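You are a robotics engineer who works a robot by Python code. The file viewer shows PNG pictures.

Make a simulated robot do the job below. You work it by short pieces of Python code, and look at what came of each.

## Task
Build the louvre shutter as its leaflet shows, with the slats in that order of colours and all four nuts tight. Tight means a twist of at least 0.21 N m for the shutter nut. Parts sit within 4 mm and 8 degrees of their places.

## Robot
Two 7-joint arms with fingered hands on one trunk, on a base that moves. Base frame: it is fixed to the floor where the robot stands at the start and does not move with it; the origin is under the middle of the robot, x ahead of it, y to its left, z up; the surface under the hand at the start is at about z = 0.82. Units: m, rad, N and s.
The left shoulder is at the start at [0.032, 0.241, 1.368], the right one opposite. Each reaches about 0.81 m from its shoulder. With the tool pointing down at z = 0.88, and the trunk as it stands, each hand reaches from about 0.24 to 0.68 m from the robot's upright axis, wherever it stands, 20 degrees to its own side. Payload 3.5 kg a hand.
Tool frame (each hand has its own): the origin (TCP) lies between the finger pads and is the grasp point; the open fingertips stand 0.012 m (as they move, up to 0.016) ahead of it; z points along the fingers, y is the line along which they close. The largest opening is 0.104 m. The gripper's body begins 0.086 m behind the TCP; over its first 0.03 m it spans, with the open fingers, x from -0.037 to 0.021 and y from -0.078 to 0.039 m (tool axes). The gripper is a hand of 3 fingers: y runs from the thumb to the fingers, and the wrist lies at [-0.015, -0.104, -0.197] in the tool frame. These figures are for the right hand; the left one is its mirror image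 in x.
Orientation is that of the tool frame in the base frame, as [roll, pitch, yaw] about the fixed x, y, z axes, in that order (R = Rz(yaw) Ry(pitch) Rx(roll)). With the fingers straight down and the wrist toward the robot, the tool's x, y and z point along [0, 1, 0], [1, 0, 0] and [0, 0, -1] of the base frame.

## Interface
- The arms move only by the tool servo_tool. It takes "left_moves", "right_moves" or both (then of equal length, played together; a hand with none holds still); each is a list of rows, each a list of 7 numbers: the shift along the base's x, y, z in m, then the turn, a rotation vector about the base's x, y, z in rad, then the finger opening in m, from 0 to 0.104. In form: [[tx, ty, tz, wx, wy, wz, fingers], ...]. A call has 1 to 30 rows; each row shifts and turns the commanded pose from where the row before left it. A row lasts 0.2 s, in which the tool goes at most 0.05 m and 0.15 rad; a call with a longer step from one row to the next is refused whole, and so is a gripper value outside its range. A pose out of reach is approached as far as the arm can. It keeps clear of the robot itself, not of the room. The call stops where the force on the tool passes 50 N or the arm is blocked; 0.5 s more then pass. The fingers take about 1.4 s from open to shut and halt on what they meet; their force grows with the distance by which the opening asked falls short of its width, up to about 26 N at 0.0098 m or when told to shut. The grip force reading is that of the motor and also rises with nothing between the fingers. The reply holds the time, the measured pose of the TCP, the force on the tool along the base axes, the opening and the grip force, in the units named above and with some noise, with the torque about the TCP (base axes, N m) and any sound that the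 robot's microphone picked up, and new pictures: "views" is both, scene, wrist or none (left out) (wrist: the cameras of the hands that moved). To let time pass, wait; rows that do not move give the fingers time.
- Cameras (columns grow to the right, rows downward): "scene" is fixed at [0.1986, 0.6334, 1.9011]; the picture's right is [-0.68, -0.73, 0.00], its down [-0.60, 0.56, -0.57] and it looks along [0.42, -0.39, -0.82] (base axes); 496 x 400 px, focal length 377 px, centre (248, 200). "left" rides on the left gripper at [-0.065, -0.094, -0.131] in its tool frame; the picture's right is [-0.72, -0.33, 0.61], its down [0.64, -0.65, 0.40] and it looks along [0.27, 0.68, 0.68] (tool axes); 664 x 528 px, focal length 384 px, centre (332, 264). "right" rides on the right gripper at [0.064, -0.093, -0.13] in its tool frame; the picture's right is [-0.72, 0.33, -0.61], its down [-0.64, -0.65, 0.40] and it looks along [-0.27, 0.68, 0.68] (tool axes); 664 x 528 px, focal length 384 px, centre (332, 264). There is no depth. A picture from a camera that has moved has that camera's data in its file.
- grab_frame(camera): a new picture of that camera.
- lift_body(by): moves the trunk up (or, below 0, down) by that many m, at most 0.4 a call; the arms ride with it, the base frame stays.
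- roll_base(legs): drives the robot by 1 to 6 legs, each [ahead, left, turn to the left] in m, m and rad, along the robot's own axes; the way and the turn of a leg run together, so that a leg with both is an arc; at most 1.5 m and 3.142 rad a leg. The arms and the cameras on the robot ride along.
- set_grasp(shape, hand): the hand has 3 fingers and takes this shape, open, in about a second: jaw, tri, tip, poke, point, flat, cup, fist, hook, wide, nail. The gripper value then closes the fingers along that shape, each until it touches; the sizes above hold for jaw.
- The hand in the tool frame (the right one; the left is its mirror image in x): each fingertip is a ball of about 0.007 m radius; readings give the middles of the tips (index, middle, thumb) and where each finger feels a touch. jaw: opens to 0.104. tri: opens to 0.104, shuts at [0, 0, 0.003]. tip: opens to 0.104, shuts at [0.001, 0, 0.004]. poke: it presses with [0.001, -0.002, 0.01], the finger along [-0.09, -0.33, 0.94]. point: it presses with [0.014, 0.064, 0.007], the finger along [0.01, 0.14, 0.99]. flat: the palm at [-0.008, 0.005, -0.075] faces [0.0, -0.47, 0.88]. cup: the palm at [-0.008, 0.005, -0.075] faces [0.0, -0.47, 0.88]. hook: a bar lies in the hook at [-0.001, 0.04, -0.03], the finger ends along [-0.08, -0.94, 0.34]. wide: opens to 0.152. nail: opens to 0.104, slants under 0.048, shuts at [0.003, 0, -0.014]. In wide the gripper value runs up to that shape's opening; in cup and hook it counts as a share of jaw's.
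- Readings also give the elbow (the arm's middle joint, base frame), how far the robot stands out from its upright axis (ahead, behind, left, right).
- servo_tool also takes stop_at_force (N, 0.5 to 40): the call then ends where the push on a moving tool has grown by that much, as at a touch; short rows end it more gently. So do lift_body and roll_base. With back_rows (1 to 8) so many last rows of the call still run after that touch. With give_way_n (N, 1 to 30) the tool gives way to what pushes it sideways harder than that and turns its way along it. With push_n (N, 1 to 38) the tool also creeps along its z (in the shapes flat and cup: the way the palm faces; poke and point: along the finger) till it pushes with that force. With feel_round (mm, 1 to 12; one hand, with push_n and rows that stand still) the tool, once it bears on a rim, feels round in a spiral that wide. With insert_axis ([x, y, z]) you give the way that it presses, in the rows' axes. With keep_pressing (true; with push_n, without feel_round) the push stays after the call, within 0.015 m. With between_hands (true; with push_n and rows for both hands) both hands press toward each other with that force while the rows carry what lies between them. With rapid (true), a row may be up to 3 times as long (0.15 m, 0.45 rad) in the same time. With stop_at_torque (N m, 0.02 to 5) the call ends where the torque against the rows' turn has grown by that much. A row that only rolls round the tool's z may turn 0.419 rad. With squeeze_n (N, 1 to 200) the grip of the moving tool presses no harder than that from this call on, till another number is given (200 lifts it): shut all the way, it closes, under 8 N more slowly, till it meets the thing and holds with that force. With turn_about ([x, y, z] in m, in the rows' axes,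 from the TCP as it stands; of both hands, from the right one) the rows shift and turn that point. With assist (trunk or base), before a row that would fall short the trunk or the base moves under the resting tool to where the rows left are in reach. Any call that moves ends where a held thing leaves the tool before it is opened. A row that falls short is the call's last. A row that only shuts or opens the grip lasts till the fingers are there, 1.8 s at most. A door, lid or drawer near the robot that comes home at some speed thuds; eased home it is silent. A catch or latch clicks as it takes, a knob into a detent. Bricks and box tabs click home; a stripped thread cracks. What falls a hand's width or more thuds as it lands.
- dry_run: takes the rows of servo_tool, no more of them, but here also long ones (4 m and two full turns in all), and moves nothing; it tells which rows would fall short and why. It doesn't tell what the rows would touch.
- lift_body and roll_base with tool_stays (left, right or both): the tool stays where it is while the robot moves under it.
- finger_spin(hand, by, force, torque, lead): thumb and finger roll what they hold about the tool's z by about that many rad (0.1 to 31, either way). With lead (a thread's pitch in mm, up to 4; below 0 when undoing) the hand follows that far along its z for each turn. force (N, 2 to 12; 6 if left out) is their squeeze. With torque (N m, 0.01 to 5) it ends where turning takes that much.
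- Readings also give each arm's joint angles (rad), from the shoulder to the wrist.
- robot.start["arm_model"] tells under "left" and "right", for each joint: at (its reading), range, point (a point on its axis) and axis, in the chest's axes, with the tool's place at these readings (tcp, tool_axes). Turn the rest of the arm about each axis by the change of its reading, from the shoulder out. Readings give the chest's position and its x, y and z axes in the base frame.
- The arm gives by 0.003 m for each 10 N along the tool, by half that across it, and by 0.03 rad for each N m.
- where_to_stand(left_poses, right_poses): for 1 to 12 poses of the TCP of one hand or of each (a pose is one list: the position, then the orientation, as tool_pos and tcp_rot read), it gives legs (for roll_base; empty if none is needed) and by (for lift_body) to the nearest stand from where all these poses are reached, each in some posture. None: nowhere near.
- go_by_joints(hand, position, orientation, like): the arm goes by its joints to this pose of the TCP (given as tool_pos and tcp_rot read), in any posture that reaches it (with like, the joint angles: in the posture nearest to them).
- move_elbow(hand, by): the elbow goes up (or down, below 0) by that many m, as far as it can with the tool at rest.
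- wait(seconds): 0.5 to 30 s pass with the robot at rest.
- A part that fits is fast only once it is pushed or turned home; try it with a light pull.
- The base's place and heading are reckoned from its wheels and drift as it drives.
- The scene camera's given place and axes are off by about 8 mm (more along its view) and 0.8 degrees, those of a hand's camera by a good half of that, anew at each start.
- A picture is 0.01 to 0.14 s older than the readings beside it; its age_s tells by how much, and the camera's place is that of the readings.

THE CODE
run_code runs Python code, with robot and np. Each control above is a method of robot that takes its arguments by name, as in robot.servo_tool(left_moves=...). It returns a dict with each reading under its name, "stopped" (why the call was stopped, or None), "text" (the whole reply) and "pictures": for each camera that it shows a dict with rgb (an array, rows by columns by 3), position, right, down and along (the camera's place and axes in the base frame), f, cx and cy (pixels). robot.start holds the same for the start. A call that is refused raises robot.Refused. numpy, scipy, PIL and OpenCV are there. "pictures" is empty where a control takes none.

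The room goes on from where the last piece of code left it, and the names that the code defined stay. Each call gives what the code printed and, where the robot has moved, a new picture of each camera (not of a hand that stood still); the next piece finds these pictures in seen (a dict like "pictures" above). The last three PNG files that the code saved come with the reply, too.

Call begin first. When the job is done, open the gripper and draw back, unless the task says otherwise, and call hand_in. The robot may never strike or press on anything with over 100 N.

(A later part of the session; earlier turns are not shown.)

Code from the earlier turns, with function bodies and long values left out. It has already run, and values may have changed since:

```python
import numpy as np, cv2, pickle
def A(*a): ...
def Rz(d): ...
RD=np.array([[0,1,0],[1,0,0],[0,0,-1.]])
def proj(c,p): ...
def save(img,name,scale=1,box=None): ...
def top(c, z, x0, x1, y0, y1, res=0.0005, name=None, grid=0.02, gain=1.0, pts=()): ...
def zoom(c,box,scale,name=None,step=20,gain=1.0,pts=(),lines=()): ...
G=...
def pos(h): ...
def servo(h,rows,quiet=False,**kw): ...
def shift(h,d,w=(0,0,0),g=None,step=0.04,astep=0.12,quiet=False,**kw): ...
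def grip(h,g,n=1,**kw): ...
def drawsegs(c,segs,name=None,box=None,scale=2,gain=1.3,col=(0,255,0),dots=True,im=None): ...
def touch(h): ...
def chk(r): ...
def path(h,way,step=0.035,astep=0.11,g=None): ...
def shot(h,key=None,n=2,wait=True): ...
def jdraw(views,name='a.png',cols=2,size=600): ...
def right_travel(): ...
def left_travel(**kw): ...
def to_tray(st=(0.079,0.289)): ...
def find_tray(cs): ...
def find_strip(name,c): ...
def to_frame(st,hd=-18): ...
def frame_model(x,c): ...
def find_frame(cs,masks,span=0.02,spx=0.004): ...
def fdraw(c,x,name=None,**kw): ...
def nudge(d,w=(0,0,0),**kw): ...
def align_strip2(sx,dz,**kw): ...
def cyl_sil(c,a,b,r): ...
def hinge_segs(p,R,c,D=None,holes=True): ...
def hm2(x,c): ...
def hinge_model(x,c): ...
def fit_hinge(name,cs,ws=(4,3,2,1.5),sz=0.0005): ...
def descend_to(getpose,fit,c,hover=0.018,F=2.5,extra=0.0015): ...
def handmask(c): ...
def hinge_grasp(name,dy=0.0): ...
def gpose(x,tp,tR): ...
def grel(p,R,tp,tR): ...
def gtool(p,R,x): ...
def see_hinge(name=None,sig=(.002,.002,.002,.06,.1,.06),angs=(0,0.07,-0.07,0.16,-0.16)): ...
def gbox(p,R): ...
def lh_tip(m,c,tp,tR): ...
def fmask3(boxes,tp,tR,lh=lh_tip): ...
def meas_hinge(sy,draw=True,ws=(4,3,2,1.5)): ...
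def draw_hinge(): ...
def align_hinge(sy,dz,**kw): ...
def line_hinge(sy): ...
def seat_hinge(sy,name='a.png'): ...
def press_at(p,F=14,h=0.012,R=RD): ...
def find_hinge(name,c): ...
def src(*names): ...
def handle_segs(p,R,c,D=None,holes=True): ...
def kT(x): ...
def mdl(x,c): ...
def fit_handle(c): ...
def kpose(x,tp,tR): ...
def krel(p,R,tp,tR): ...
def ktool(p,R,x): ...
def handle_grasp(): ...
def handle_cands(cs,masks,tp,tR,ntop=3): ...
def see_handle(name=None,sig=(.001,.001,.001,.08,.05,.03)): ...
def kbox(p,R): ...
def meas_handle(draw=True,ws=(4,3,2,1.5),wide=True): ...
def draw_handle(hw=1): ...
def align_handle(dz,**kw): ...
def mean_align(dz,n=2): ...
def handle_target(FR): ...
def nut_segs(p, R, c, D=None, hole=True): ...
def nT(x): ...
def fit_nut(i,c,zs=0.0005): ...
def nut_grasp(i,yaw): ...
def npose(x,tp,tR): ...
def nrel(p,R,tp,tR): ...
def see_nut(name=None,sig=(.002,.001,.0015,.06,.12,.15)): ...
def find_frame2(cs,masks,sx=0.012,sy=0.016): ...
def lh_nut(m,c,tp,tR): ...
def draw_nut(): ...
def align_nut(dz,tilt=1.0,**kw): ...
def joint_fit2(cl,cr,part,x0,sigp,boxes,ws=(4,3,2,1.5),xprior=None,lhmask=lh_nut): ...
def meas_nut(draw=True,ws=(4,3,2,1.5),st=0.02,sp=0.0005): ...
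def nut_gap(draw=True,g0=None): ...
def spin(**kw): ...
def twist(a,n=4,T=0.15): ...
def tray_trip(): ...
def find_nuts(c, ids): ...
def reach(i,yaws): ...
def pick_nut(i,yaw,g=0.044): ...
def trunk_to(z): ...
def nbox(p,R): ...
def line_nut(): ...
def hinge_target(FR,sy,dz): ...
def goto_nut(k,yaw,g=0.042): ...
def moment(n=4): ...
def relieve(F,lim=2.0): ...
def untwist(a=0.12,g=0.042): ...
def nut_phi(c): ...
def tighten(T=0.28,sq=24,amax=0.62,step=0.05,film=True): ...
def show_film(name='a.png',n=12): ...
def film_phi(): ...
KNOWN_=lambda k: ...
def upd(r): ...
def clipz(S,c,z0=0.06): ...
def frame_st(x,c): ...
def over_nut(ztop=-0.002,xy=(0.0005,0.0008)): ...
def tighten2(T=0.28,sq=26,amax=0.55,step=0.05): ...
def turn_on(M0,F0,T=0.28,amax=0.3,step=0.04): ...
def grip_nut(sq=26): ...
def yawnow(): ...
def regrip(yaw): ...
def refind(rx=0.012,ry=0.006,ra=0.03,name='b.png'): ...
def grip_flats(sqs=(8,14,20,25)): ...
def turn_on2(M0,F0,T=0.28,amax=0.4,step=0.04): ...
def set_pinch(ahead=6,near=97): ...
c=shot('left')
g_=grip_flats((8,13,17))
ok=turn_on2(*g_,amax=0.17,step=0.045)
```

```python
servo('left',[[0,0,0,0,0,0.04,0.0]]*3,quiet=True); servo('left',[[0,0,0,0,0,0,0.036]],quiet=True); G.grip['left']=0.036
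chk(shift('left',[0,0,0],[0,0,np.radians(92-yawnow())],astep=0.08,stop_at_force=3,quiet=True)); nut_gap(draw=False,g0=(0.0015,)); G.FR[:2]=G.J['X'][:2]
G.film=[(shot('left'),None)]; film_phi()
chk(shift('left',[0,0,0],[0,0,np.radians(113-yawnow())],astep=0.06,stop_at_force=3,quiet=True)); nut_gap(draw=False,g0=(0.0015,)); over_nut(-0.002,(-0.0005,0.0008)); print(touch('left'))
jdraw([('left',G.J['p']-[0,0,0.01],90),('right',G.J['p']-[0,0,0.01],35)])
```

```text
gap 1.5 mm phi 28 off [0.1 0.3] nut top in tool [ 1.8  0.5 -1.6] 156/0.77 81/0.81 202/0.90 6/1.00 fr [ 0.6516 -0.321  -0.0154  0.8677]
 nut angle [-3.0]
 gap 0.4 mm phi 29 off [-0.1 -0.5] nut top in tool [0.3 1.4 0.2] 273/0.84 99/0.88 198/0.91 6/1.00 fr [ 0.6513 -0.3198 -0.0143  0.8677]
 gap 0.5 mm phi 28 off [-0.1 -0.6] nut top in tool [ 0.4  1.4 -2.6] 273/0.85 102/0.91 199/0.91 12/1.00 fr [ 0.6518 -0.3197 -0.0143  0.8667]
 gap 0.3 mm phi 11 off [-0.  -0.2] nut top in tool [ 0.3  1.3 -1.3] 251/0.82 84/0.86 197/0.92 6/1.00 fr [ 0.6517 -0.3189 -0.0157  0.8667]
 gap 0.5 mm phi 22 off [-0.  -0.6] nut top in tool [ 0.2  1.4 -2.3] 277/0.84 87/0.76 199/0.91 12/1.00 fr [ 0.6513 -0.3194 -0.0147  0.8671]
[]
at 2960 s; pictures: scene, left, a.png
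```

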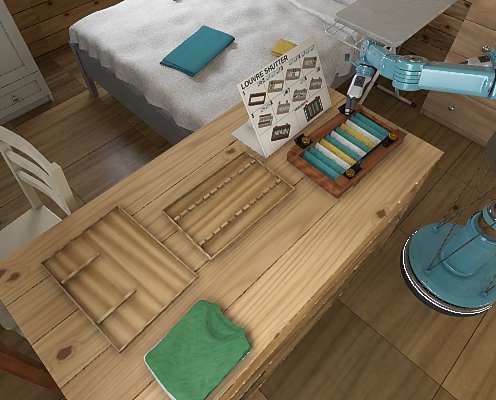

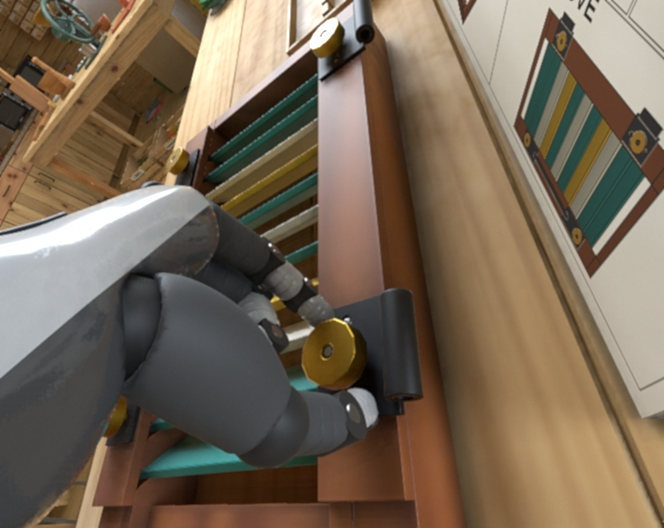

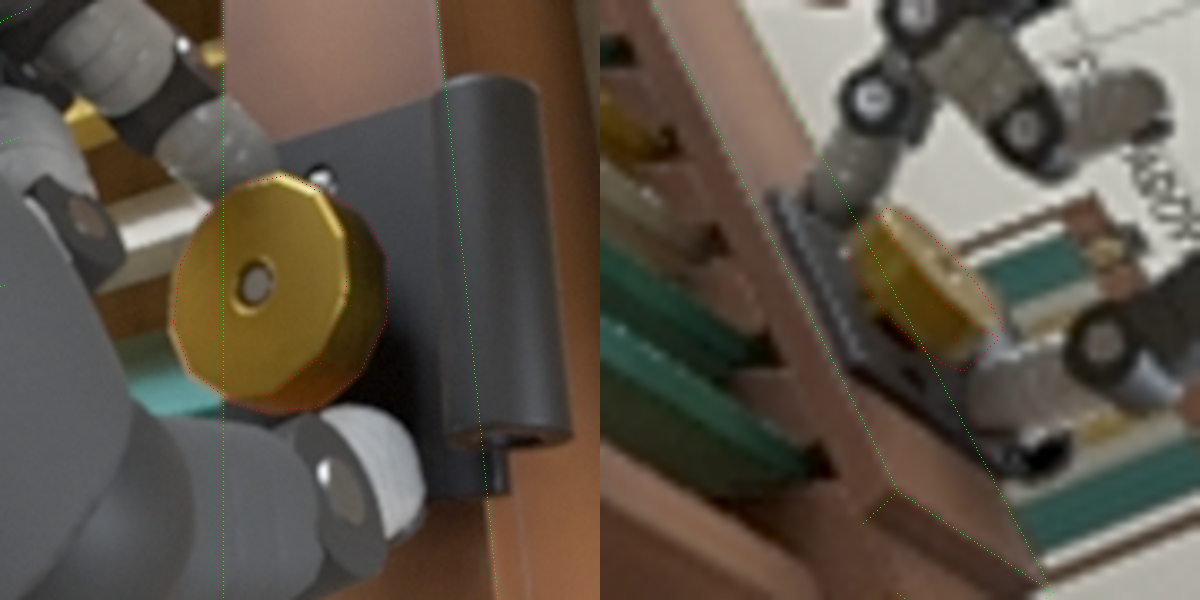

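```python
g_=grip_flats((8,13,18))
if g_: ok=turn_on2(*g_,amax=np.radians(yawnow()-60),step=0.05); print(ok); film_phi()
```

```text
rest [ 0.002 -0.006 -0.008] [-0.1 -0.1  0.4] []
 sq 8 Mz -0.012 f tool [-0.2  2.3  0.6] 8.6 0.0239 ['left_touch: [[-0.0007, 0.0148, 0.0039], -, [-0.0001, -0.0127, 0.0027]]']
 sq 13 Mz 0.013 f tool [ 0.8  0.2 -1.6] 13.2 0.0242 ['left_touch: [[-0.0013, 0.0153, 0.005], -, [-0.001, -0.0127, 0.0033]]']
 sq 18 Mz -0.022 f tool [0.3 1.1 0.7] 17.6 0.023 ['left_touch: [[0.0003, 0.015, 0.0041], -, [-0.0007, -0.0129, 0.0027]]']
  a 0.05 yaw 110.4 Mz -0.011 [ 0.3 -0.2  0.6] gf 18.5 w 0.023 [(-0.2, 3.9), None, (-0.3, 2.9)] [0. 0. 0.]
  a 0.10 yaw 107.7 Mz 0.064 [ 0.5 -0.7 -0.1] gf 17.9 w 0.0226 [(0.0, 3.8), None, (-0.8, 3.1)] [0. 0. 0.]
  a 0.15 yaw 104.8 Mz 0.169 [1.6 1.2 0.2] gf 18.1 w 0.0209 [(0.1, 3.7), None, (-0.9, 3.3)] [0. 0. 0.]
  a 0.20 yaw 102.3 Mz 0.199 [-0.3 -0.  -0.7] gf 18.1 w 0.0205 [(0.0, 4.2), None, (0.2, 3.3)] [0. 0. 0.]
  a 0.25 yaw 99.4 Mz 0.204 [ 0.2  0.6 -1.9] gf 17.8 w 0.0212 [(-0.2, 3.6), None, (-0.2, 2.4)] [0. 0. 0.]
  a 0.30 yaw 96.5 Mz 0.219 [1.1 1.7 0. ] gf 18.4 w 0.0212 [(0.2, 3.6), None, (0.5, 3.7)] [0. 0. 0.]
  a 0.35 yaw 93.6 Mz 0.214 [ 1.2  2.5 -0.6] gf 17.5 w 0.0222 [(-1.3, 3.7), None, (0.4, 3.4)] [0. 0. 0.]
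  a 0.40 yaw 90.5 Mz 0.159 [ 1.8  1.  -0.1] gf 17.9 w 0.0226 [(-2.1, 4.3), None, (-0.9, 3.0)] [0.  0.8 0. ]
  a 0.45 yaw 87.7 Mz 0.134 [ 2.3 -0.1 -0.3] gf 17.4 w 0.0225 [(-2.5, 3.6), None, (-2.4, 2.9)] [0.  0.8 0. ]
  a 0.50 yaw 85.2 Mz 0.234 [ 0.9  0.3 -0.3] gf 18.1 w 0.0223 [(-2.8, 3.9), None, (-1.5, 3.1)] [0.  0.8 0. ]
  a 0.55 yaw 82.2 Mz 0.324 [-1.  -0.2 -2.2] gf 17.8 w 0.0222 [(-2.2, 3.1), None, (-0.9, 3.5)] [0.  0.8 0. ]
True
 nut angle [-3.1, -3.8, -4.6, -6.2, -7.7, -8.2, -13.1, -11.4, -11.1, -9.5, -12.8]
at 3023 s; pictures: scene, left
```

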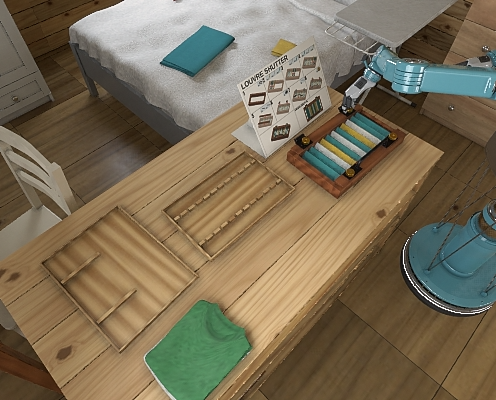

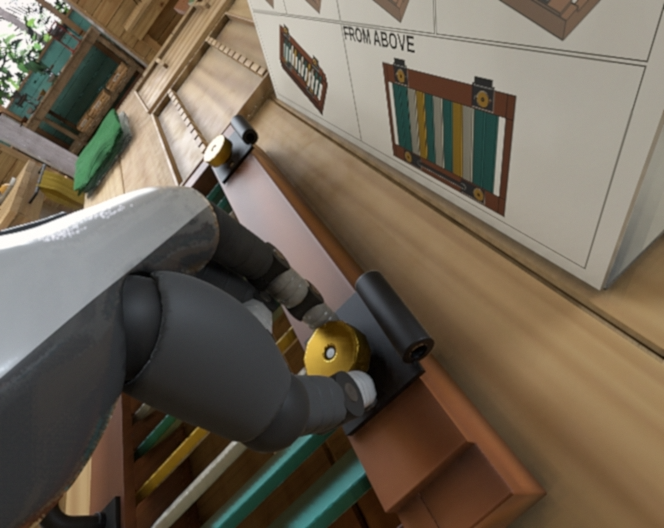

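```python
G.film=[]
for k in range(4):
    M,F=moment(3); G.film.append((shot('left'),None)); print(G.r['t'],M.round(3),F.round(1),G.r['left_touch'],G.r['left_fingertips'])
film_phi(); show_film(); zoom(G.film[-1][0],(270,270,430,430),5,'b.png',step=0,gain=1.8);
```

```text
3027.9 [ 0.043 -0.003  0.343] [ 1.3 -0.5  1.9] [[-0.0017, 0.0151, 0.0049], None, [0.0003, -0.0134, 0.0029]] [[-0.0009, 0.0177, 0.0039], [0.0078, -0.0013, -0.059], [-0.0011, -0.0194, 0.0028]]
3031.6 [ 0.047 -0.017  0.323] [1.4 0.1 2.7] [[-0.0023, 0.0146, 0.0053], None, [-0.0001, -0.0139, 0.0034]] [[-0.0009, 0.0177, 0.0039], [0.0078, -0.0013, -0.059], [-0.0011, -0.0194, 0.0028]]
3035.2 [ 0.013 -0.017  0.287] [ 1.5 -0.3  2.7] [[-0.0011, 0.0144, 0.0042], None, [0.0003, -0.014, 0.0031]] [[0.0004, 0.0181, 0.0039], [0.0078, -0.0013, -0.059], [-0.0011, -0.0194, 0.0028]]
3038.6 [-0.003 -0.007  0.243] [1.6 0.5 2.5] [[-0.0009, 0.0144, 0.0039], None, [0.0002, -0.0143, 0.003]] [[0.0004, 0.0181, 0.0039], [0.0078, -0.0013, -0.059], [-0.0011, -0.0194, 0.0028]]
 nut angle [-13.7, -14.3, -15.3, -15.8]
film [0 1 2 3]
at 3040 s; pictures: scene, a.png, b.png
```

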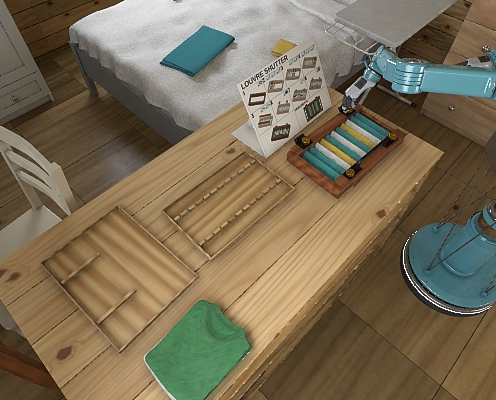

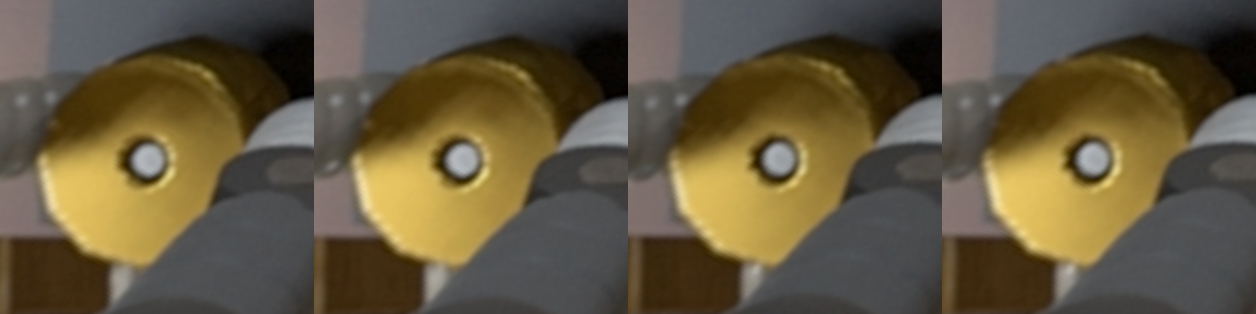

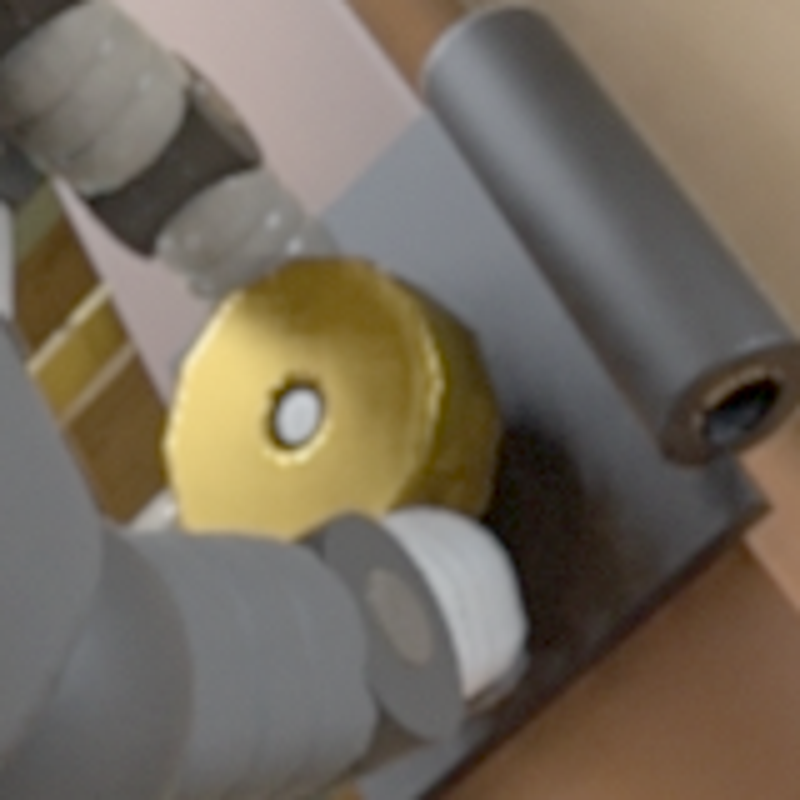

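```python
shift('left',[0,0,0.0004],quiet=True)
G.film=[]; ok=turn_on2(*g_,T=0.33,amax=np.radians(yawnow()-60),step=0.05); print(ok); film_phi()
```

```text
a 0.05 yaw 79.7 Mz 0.254 [-0.  -0.1  1.1] gf 18.2 w 0.0224 [(-0.9, 4.0), None, (-0.8, 3.0)] [0. 0. 0.]
  a 0.10 yaw 76.2 Mz 0.179 [-0.8 -0.3  1.7] gf 18.0 w 0.022 [(-1.1, 4.5), None, (0.6, 2.2)] [0. 0. 0.]
  a 0.15 yaw 73.7 Mz 0.259 [-2.2 -0.5  0.9] gf 18.2 w 0.0211 [(-1.0, 4.3), None, (0.4, 2.7)] [0. 0. 0.]
  a 0.20 yaw 69.9 Mz 0.004 [-5.9 -1.6  0.4] gf 17.7 w 0.0213 [(-0.1, 3.2), None, (3.0, 1.5)] [0. 0. 0.]
side force or slip: let go
False
 nut angle [12.5, 9.5, 8.2, -2.5]
at 3062 s; pictures: scene, left
```

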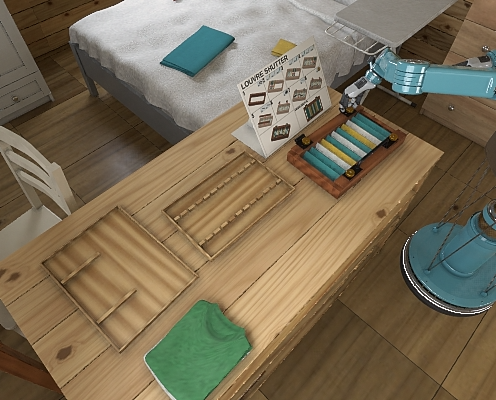

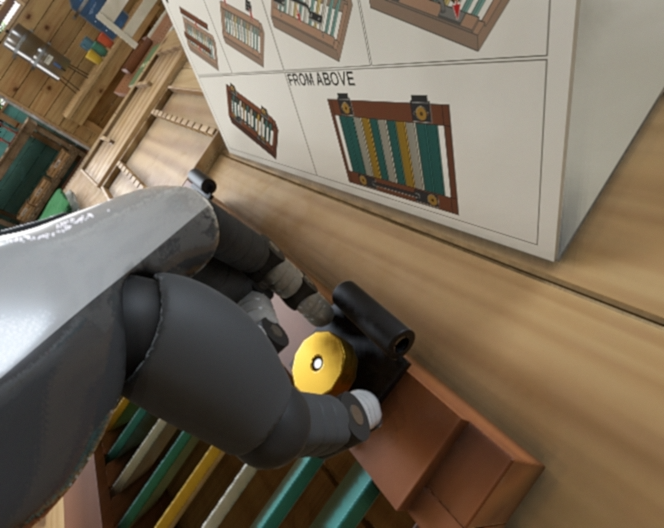

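```python
print(touch('left'),G.r['left_force']); chk(shift('left',[0,0,0.03],step=0.005,quiet=True)); chk(shift('left',[0,0,0],[0,0,np.radians(95-yawnow())],astep=0.08,quiet=True))
refind(rx=0.006,ry=0.006,ra=0.02,name=None); nut_gap(draw=False,g0=(0.001,)); G.FR[:3]=G.J['X'][:3]
G.film=[(shot('left'),None),(shot('left'),None)]; film_phi()
p0,R0=hinge_target(np.r_[G.FR,0,0],-1,0.011); cl=G.film[0][0]
im1=drawsegs(cl,hinge_segs(p0,R0,cl),box=(300,280,500,480),scale=3.6,gain=1.7)
u,v=proj(G.cr,p0); im2=zoom(G.cr,(u-36,v-36,u+36,v+36),10,step=0,gain=1.3); save(np.hstack([np.array(im1)[:720,:720],np.array(im2)[:720,:720]]),'a.png')
```

```text
[] [0.4, 0.1, -0.2]
 frame [ 0.6489 -0.3183 -0.0234  0.8666] s 422 q 0.78 n 568 shift [-2.7  2.8 -7.2  0. ] [421, 421, 421, 421, 420]
 gap 0.9 mm phi 2 off [-0.2 -0.4] nut top in tool [ 3.8  0.  27.9] 179/0.78 87/0.69 196/0.94 18/0.83 fr [ 0.6491 -0.3181 -0.0249  0.8665]
 nut angle [2.1, 2.0]
at 3078 s; pictures: scene, left, a.png
```

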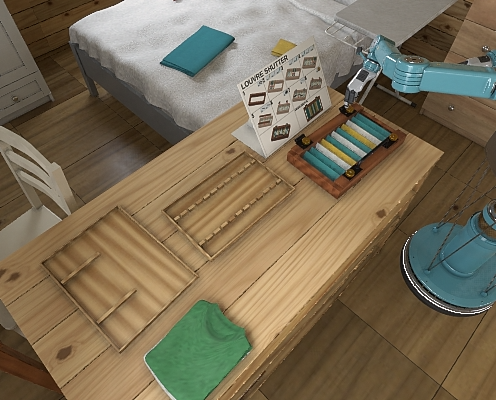

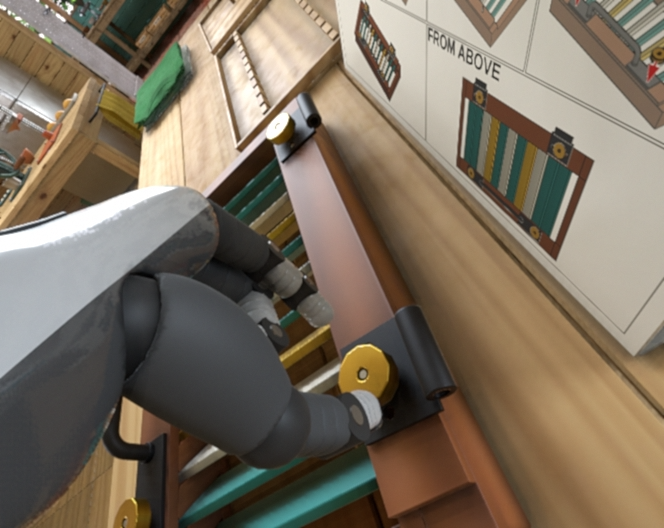

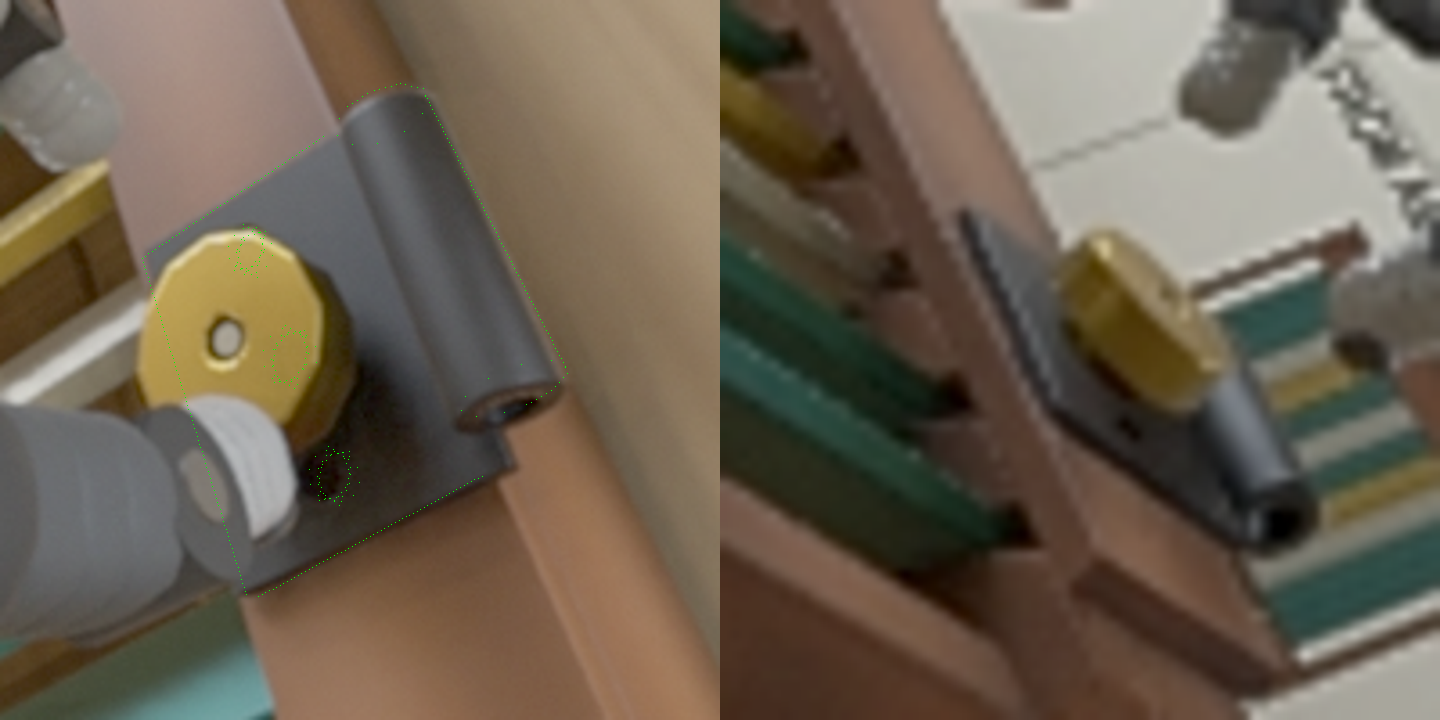

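```python
grip('left',0.037); chk(shift('left',[0,0,0],[0,0,np.radians(115-yawnow())],astep=0.08,quiet=True)); nut_gap(draw=False,g0=(0.0007,))
J=G.J; e=J['p']-(J['tp']+J['tR']@A(0.0,0.001,-0.002)); e[2]=0
if np.linalg.norm(e)>0.001: chk(nudge(e)); nut_gap(draw=False,g0=(0.0007,))
over_nut(-0.0017,(0.0,0.0012)); print(touch('left'))
g_=grip_flats((8,13,18))
if g_: ok=turn_on2(*g_,T=0.275,amax=np.radians(yawnow()-62),step=0.045); print(ok); film_phi()
```

```text
L t 3080.4 p [0.7531, -0.4512, 0.9216] rpy [ 180.    -0.1 -175.3] F [0.4, 0.0, 0.2] M [0.01, 0.0, 0.0] w 0.0374 gf 0.1 
   | left_mean force: [0.14, -0.04, -0.15]
   | right_mean force: [-0.15, -0.13, -0.25]
   | left joints allow a turn about the tool's z of: [1.92, -0.873]
 gap 1.0 mm phi 29 off [-0.2 -0.5] nut top in tool [ 3.7  1.9 27.1] 298/0.83 87/0.66 195/0.95 18/0.83 fr [ 0.6484 -0.319  -0.0228  0.8686]
 gap 0.9 mm phi 24 off [-0.2 -0.2] nut top in tool [-0.   1.5 27.1] 286/0.80 87/0.69 196/0.93 18/0.83 fr [ 0.6496 -0.3182 -0.0239  0.8668]
 gap 0.5 mm phi 7 off [-0.1 -0.6] nut top in tool [ 0.4  0.7 -1. ] 289/0.78 84/0.89 193/0.92 12/1.00 fr [ 0.6495 -0.3186 -0.0242  0.8668]
[]
 rest [ 0.    -0.004  0.014] [ 0.4  0.3 -0.1] []
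 sq 8 Mz 0.046 f tool [ 1.2 -0.1 -1.6] 8.2 0.0248 ['left_touch: [[-0.0006, 0.0155, 0.0035], -, [0.0008, -0.0131, 0.0028]]']
 sq 13 Mz 0.056 f tool [ 0.5  0.6 -0.3] 12.5 0.0253 ['left_touch: [[-0.0015, 0.0161, 0.0046], -, [0.0013, -0.0137, 0.0027]]']
 sq 18 Mz 0.071 f tool [ 1.3 -0.2 -0. ] 17.9 0.0245 ['left_touch: [[-0.0014, 0.0164, 0.004], -, [0.0003, -0.0132, 0.0026]]']
  a 0.04 yaw 113.2 Mz 0.153 [-1.1 -2.5  0.4] gf 18.3 w 0.0247 [(-1.0, 4.3), None, (0.4, 2.9)] [0. 0. 0.]
  a 0.09 yaw 110.1 Mz 0.073 [-4.9 -0.9  0.2] gf 18.2 w 0.0247 [(-0.5, 4.3), None, (1.2, 3.4)] [ 0.  -0.7  0. ]
  a 0.14 yaw 107.8 Mz 0.033 [-3.2 -1.  -0.2] gf 18.1 w 0.0242 [(-0.4, 3.0), None, (1.4, 3.1)] [-0.8 -0.7  0. ]
  a 0.18 yaw 105.0 Mz -0.002 [-4.1 -2.3  0.5] gf 18.0 w 0.0232 [(0.5, 3.7), None, (-0.4, 2.7)] [-1.4 -0.7  0. ]
  a 0.22 yaw 102.7 Mz 0.118 [-4.8 -0.3  0.6] gf 18.0 w 0.0244 [(-1.5, 3.0), None, (1.1, 2.4)] [-1.4 -1.4  0. ]
  a 0.27 yaw 100.1 Mz 0.113 [-5.5  0.1 -0.7] gf 17.7 w 0.0242 [(-1.3, 3.2), None, (0.0, 2.8)] [-1.4 -1.4  0. ]
side force or slip: let go
False
 nut angle [2.6, 2.7, 2.7, 1.9, 2.4, 3.8]
at 3137 s; pictures: scene, left
```

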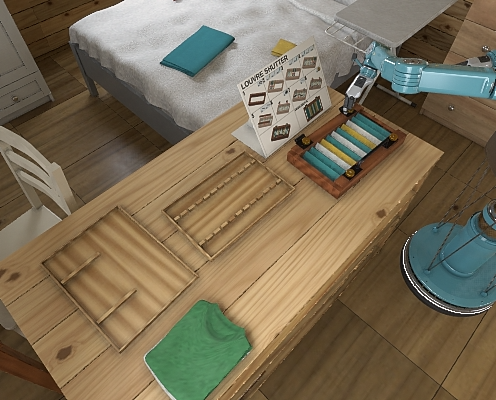

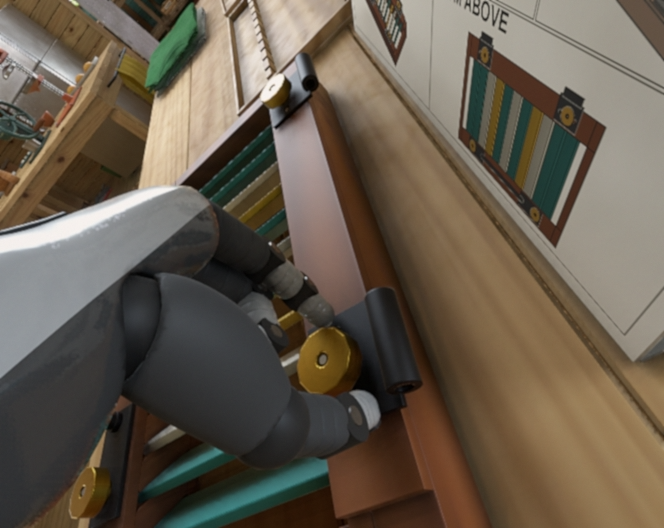

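```python
chk(shift('left',[0,0,0.025],step=0.005,quiet=True)); chk(shift('left',[0,0,0],[0,0,np.radians(95-yawnow())],astep=0.08,quiet=True))
refind(rx=0.006,ry=0.0,ra=0.0,name=None); nut_gap(draw=False,g0=(0.001,)); G.FR[:3]=G.J['X'][:3]
G.film=[(shot('left'),None)]; film_phi()
J=G.J; e=J['p']-(J['tp']+J['tR']@A(-0.001,0.001,-0.002)); e[2]=0
if np.linalg.norm(e)>0.001: chk(nudge(e)); nut_gap(draw=False,g0=(0.001,))
over_nut(-0.0016,(-0.0011,0.001)); print(touch('left'))
g_=grip_flats((8,13,18))
if g_: ok=turn_on2(*g_,T=0.28,amax=np.radians(yawnow()-58),step=0.045); print(ok); film_phi()
```

```text
frame [ 0.6486 -0.3175 -0.0231  0.8671] s 419 q 0.77 n 562 shift [-0.5  0.6  1.8  0. ] [419, 263]
 gap 1.0 mm phi 3 off [-0.2 -0.5] nut top in tool [ 2.3  2.  23.1] 170/0.81 90/0.80 195/0.94 18/0.83 fr [ 0.6489 -0.3174 -0.0254  0.8672]
 nut angle [3.2]
 gap 0.9 mm phi 3 off [-0.2 -0.6] nut top in tool [-0.4  1.1 23.5] 181/0.80 99/0.82 198/0.94 18/0.83 fr [ 0.6488 -0.3181 -0.0245  0.8668]
 gap 1.1 mm phi 2 off [-0.2 -0.7] nut top in tool [-1.5  1.1 -1.1] 178/0.80 87/0.62 198/0.92 12/1.00 fr [ 0.6493 -0.3178 -0.0246  0.8676]
[]
 rest [-0.008  0.008 -0.002] [-0.4  0.3 -0. ] []
 sq 8 Mz -0.003 f tool [ 0.3 -0.1  0.4] 7.9 0.0239 ['left_touch: [[0.0002, 0.0143, 0.0034], -, [-0.0011, -0.014, 0.0033]]']
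 sq 13 Mz -0.073 f tool [-0.8  0.1 -0. ] 12.9 0.0219 ['left_touch: [[0.0002, 0.0155, 0.0044], -, [-0.0011, -0.0131, 0.0026]]']
 let go
at 3171 s; pictures: scene, left
```

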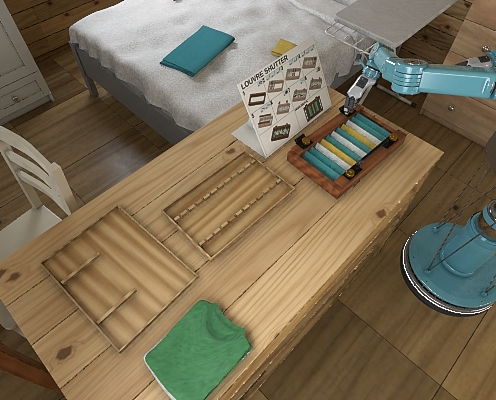

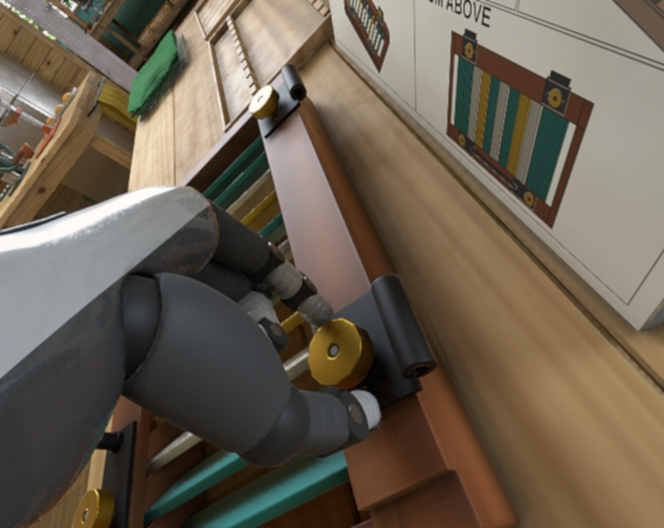

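```python
s=open('/workdir/runs/start0/lib55.py').read().replace("M[2]-M0[2]<-0.07","M[2]-M0[2]<-0.12"); open('/workdir/runs/start0/lib56.py','w').write(s); exec(s)
chk(shift('left',[0,0,0],[0,0,np.radians(92.5-yawnow())],astep=0.08,quiet=True)); nut_gap(draw=False,g0=(0.001,)); over_nut(-0.0016,(-0.0008,0.001))
g_=grip_flats((8,13,18))
if g_: ok=turn_on2(*g_,T=0.28,amax=np.radians(yawnow()-57),step=0.045); print(ok); film_phi()
```

```text
gap 1.1 mm phi 2 off [-0.2 -0.6] nut top in tool [-0.6  0.7 -1.2] 163/0.83 99/0.73 197/0.93 12/1.00 fr [ 0.6489 -0.3181 -0.0242  0.8674]
 rest [0.004 0.016 0.008] [ 0.1  0.1 -0.2] []
 sq 8 Mz -0.008 f tool [0. 3. 0.] 8.1 0.0204 ['left_touch: [[0.0005, 0.0134, 0.0054], -, [-0.0009, -0.0143, 0.0033]]']
 sq 13 Mz -0.058 f tool [-1.9  2.4 -1.5] 13.5 0.02 ['left_touch: [[0.0013, 0.0128, 0.004], -, [-0.001, -0.0151, 0.0034]]']
 sq 18 Mz -0.073 f tool [-0.9  1.3 -0.4] 18.2 0.0202 ['left_touch: [[0.0011, 0.0136, 0.0035], -, [-0.0002, -0.0145, 0.0033]]']
  a 0.04 yaw 90.0 Mz 0.016 [ 0.6  0.5 -0.5] gf 17.8 w 0.0202 [(0.0, 3.2), None, (-1.7, 2.9)] [0. 0. 0.]
  a 0.09 yaw 87.3 Mz 0.076 [ 0.4 -0.5 -3.1] gf 17.5 w 0.0202 [(-0.3, 4.0), None, (-0.9, 2.0)] [0. 0. 0.]
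  a 0.14 yaw 84.8 Mz 0.016 [-2.   2.2 -0.7] gf 18.5 w 0.0226 [(-3.8, 3.7), None, (-2.2, 2.6)] [ 0.   0.  -0.6]
  a 0.18 yaw 81.9 Mz -0.014 [ 0.9  0.6 -0.6] gf 17.7 w 0.0232 [(-4.6, 4.1), None, (-4.5, 3.5)] [ 0.   0.7 -0.6]
  a 0.22 yaw 79.6 Mz -0.049 [-1.6  2.8 -0.9] gf 18.4 w 0.0212 [(-0.7, 3.9), None, (-1.9, 2.5)] [ 0.   0.7 -0.6]
  a 0.27 yaw 77.4 Mz 0.151 [-3.   1.1 -0.1] gf 18.1 w 0.0217 [(-1.0, 3.7), None, (-2.0, 3.1)] [ 0.   1.5 -0.6]
  a 0.31 yaw 74.7 Mz 0.216 [-2.7  1.7 -0.3] gf 17.6 w 0.0212 [(-0.7, 4.2), None, (-0.2, 2.8)] [-0.6  1.5 -0.6]
  a 0.36 yaw 72.2 Mz 0.311 [-0.9  0.4 -0.5] gf 18.4 w 0.022 [(-1.2, 4.5), None, (0.9, 1.7)] [-1.1  1.5 -0.6]
True
 nut angle [3.3, 3.7, 2.4, 4.0, 3.3, 3.0, 6.0, 3.4]
at 3229 s; pictures: scene, left
```

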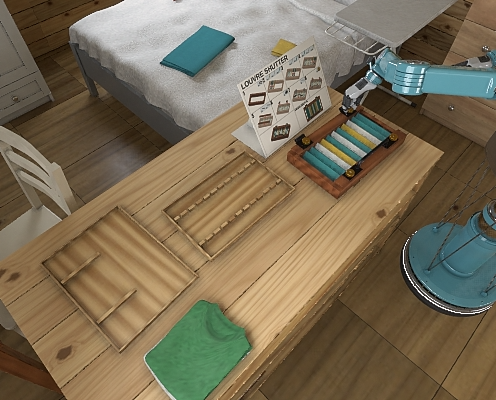

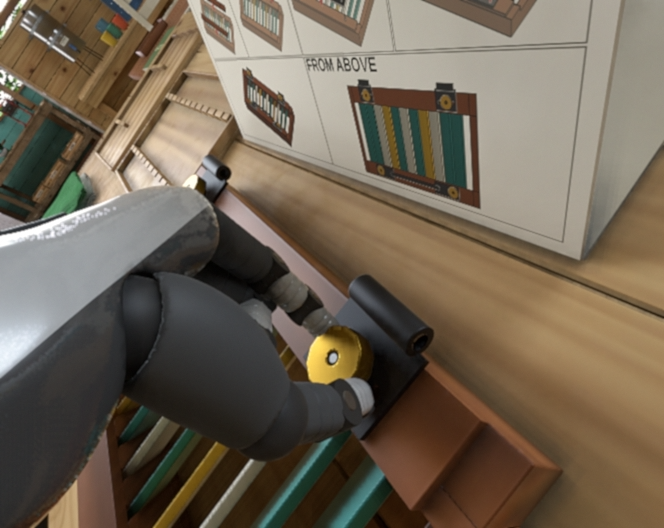

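```python
print(src(['untwist','moment','turn_on2','left_travel','right_travel','drive_to']))
print(pos('left'), pos('right'))
```

```text
Traceback (most recent call last):
  File "code310", line 1, in <module>
    print(src(['untwist','moment','turn_on2','left_travel','right_travel','drive_to']))
          ~~~^^^^^^^^^^^^^^^^^^^^^^^^^^^^^^^^^^^^^^^^^^^^^^^^^^^^^^^^^^^^^^^^^^^^^^^^^
  File "code201", line 13, in src
    if l.startswith('def '+n+'('):
                    ~~~~~~^~
TypeError: can only concatenate str (not "list") to str
at 3229 s; pictures: none, as the robot has not moved
```

```python
for n in ['untwist','moment','turn_on2','left_travel','right_travel','drive_to']:
    try:
        print(src(n))
    except Exception as e: print(n,e)
print(pos('left'), pos('right'))
```

```text
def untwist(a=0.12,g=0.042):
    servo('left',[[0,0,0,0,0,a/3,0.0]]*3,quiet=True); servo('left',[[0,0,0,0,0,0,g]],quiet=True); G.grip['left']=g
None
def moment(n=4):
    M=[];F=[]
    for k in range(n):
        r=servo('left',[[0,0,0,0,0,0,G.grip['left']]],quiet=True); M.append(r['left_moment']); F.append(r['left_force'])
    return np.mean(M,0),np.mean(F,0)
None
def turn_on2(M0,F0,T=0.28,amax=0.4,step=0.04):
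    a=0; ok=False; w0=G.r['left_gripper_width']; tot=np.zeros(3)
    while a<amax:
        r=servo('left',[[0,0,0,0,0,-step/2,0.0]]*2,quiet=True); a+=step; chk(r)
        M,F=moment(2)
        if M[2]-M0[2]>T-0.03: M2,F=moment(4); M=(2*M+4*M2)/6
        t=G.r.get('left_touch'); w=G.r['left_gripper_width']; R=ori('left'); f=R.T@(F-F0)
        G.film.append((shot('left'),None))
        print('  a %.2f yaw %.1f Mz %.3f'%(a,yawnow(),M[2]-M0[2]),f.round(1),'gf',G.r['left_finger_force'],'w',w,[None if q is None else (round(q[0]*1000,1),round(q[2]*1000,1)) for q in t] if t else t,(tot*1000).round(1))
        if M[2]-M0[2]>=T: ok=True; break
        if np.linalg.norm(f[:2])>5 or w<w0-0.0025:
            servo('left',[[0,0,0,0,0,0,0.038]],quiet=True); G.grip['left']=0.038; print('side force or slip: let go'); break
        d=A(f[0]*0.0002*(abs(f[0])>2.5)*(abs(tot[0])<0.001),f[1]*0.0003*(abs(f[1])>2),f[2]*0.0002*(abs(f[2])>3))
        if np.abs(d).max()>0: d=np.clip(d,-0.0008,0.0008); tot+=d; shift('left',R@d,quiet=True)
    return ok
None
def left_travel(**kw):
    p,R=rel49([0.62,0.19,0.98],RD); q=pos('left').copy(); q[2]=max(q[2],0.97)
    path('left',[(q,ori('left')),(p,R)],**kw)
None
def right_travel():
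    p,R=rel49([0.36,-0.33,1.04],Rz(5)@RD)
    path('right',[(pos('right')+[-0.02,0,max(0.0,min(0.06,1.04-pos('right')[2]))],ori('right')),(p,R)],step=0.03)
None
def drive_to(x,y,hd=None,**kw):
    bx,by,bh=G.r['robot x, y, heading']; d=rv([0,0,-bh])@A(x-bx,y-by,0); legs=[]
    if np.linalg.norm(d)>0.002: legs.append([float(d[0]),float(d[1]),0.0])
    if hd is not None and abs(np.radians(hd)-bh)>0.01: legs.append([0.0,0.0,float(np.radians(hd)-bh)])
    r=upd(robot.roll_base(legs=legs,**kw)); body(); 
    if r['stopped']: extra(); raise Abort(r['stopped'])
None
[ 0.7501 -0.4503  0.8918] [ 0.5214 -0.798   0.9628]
at 3229 s; pictures: none, as the robot has not moved
```

```python
M,F=moment(5); print('held',M.round(3),F.round(1),'rel',(M-g_[0]).round(3),(F-g_[1]).round(1), G.r.get('left_touch'))
untwist(0.12,0.037)
M1,F1=moment(5); print('free',M1.round(3),F1.round(1),'diff',(M-M1).round(3),(F-F1).round(1), G.r.get('left_touch'))
save(shot('left'),'l.png') if False else None
```

```text
held [0.   0.01 0.28] [ 1.3 -0.4 -0.2] rel [-0.002  0.002  0.276] [ 1.3 -0.5 -0.1] [[-0.0014, 0.0119, 0.0034], None, [0.0007, -0.0158, 0.0028]]
free [-0.002 -0.004 -0.006] [0.2 0.2 0.3] diff [0.002 0.014 0.286] [ 1.1 -0.7 -0.5] None
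at 3241 s; pictures: scene, left
```

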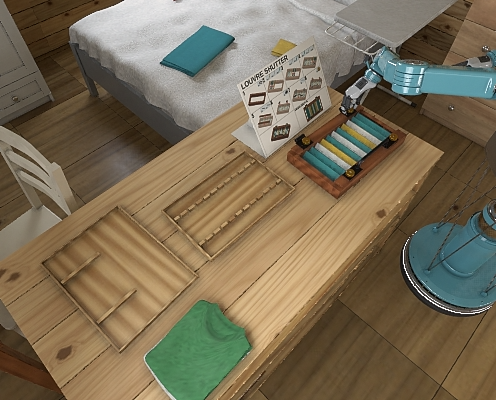

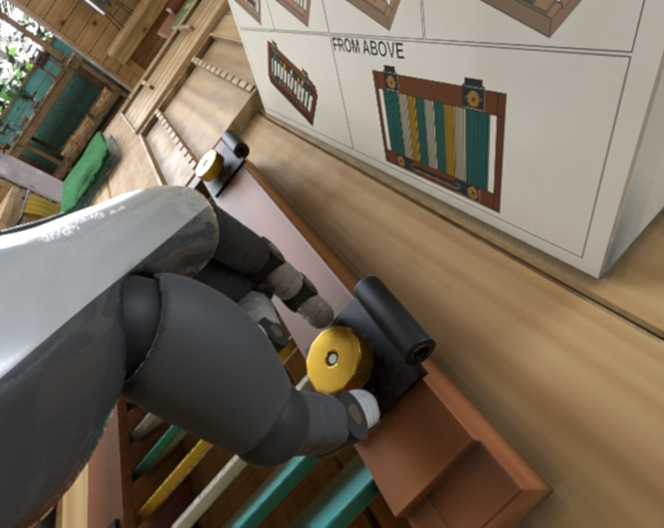

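```python
r=shift('left',[0,0,0.07],step=0.008); chk(r)
path('left',[(A(0.72,-0.45,0.98),Rz(45)@RD)])
print(pos('left'))
```

```text
L t 3245.0 p [0.7503, -0.45, 0.9636] rpy [-180.    -0.2  168.4] F [-0.1, 0.0, -0.8] M [-0.02, 0.02, 0.03] w 0.0366 gf 0.2 
   | left joints allow a turn about the tool's z of: [1.745, -1.047]
[ 0.7194 -0.4496  0.9788]
at 3248 s; pictures: scene, left
```

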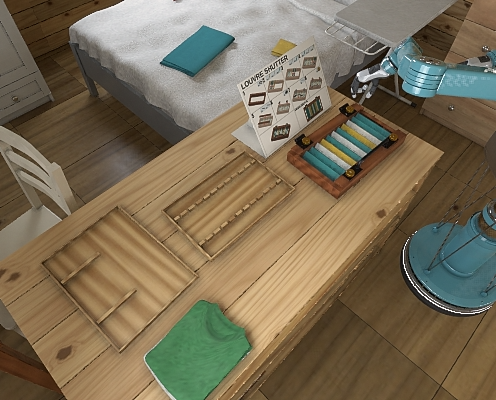

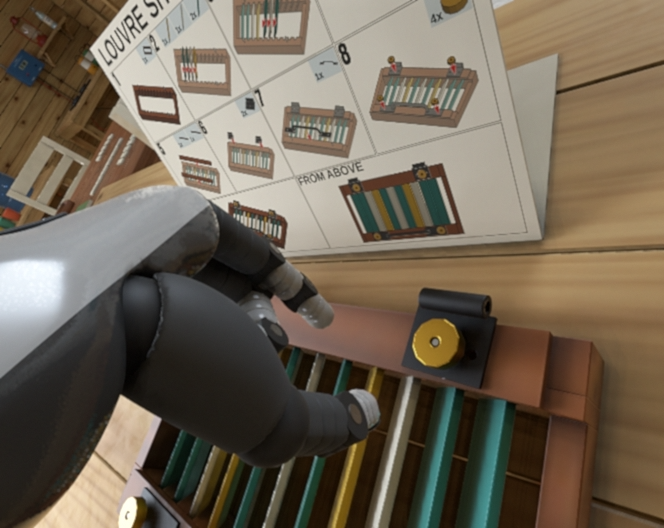

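```python
r=upd(robot.set_grasp(shape='jaw',hand='left')); G.grip['left']=0.104
path('left',[(A(0.62,-0.33,1.06),Rz(45)@RD)])
print(pos('left'))
import inspect
print(src('top'),src('zoom'),src('save'),src('shot'))
```

```text
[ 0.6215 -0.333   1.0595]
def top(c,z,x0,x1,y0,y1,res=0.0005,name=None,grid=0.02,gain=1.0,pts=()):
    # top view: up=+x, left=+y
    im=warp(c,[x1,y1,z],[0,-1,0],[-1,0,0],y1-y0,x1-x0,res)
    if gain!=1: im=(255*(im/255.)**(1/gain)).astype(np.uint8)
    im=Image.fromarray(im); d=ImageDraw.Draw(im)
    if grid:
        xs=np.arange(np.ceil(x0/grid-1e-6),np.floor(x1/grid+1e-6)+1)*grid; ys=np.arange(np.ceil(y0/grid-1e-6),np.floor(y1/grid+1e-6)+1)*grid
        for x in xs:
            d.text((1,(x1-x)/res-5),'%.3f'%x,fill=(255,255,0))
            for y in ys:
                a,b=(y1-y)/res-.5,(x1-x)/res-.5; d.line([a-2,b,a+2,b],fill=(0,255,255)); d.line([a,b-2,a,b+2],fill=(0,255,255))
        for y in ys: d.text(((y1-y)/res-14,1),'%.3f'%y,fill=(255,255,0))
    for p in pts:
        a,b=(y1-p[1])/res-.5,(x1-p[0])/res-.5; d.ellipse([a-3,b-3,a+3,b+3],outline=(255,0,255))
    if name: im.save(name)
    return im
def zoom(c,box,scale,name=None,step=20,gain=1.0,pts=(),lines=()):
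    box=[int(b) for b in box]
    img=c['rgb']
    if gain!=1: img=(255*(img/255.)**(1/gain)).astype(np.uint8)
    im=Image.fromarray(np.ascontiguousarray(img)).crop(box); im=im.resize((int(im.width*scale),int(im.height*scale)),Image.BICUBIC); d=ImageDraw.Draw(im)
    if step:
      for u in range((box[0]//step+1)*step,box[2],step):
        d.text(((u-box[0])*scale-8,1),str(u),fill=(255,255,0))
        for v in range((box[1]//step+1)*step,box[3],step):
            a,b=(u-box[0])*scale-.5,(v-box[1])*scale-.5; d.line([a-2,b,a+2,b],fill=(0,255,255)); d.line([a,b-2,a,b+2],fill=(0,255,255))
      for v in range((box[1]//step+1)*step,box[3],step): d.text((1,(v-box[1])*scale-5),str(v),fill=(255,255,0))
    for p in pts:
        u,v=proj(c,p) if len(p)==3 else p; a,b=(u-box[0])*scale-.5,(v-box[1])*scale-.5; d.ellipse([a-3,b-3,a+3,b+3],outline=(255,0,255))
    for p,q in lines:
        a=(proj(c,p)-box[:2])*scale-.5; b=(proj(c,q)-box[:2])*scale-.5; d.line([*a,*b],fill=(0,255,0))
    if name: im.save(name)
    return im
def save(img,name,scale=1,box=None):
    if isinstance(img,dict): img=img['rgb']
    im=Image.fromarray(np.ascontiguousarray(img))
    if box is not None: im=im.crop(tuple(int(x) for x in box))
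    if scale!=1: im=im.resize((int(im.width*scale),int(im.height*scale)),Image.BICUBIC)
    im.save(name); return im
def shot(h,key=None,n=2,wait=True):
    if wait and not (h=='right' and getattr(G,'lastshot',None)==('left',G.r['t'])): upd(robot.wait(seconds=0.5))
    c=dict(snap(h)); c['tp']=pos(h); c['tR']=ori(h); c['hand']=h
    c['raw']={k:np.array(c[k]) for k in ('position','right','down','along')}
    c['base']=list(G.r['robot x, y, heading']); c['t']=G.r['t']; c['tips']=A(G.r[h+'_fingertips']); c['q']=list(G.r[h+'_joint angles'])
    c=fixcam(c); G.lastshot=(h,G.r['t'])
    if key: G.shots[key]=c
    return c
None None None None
at 3253 s; pictures: scene, left
```

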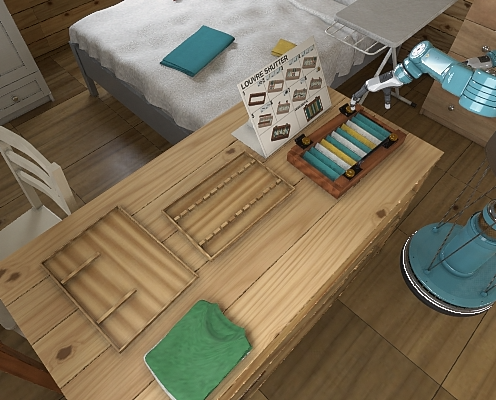

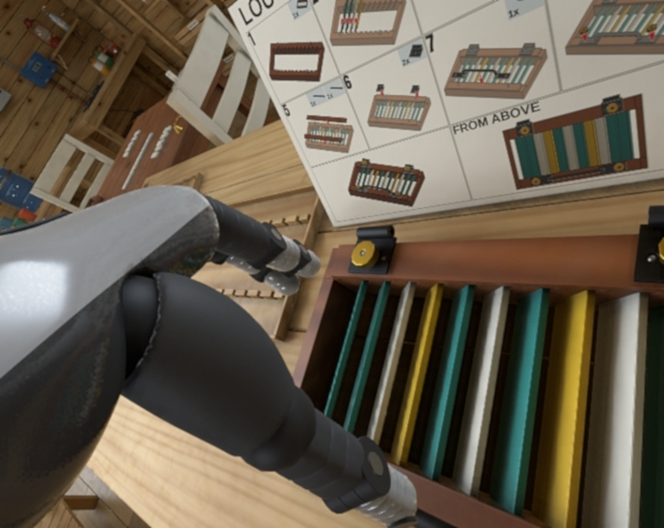

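```python
c0=shot('left'); save(c0,'leaf.png',scale=4,box=(440,80,664,200))
path('left',[(A(0.52,-0.38,1.08),Rz(45)@RD)])
c=shot('left')
top(c,0.875,0.52,0.82,-0.56,-0.10,res=0.0005,name='fin.png',grid=0,gain=1.2)
s=seen['scene']; save(s,'sc.png',scale=6,box=(275,90,420,205))
```

```text
!! 3257.4 {'left hand out of reach, approached as far as the arm can': 'row 2 (row 2: joint 2, 4 at its end (1 is at the shoulder); short by 0.009 m and 0.0 rad)'}
L t 3257.4 p [0.5804, -0.3519, 1.0687] rpy [-179.7    0.1  134.9] F [-0.9, -0.1, -0.8] M [0.02, -0.04, 0.0] w 0.0989 gf 0.2 
   | left hand out of reach, approached as far as the arm can: row 2 (row 2: joint 2, 4 at its end (1 is at the shoulder); short by 0.009 m and 0.0 rad)
   | left joints allow a turn about the tool's z of: [0.0, -1.396]
Traceback (most recent call last):
  File "code315", line 2, in <module>
    path('left',[(A(0.52,-0.38,1.08),Rz(45)@RD)])
    ~~~~^^^^^^^^^^^^^^^^^^^^^^^^^^^^^^^^^^^^^^^^^
Abort: fell short 0.0676 0.005
at 3258 s; pictures: scene, left, leaf.png
```

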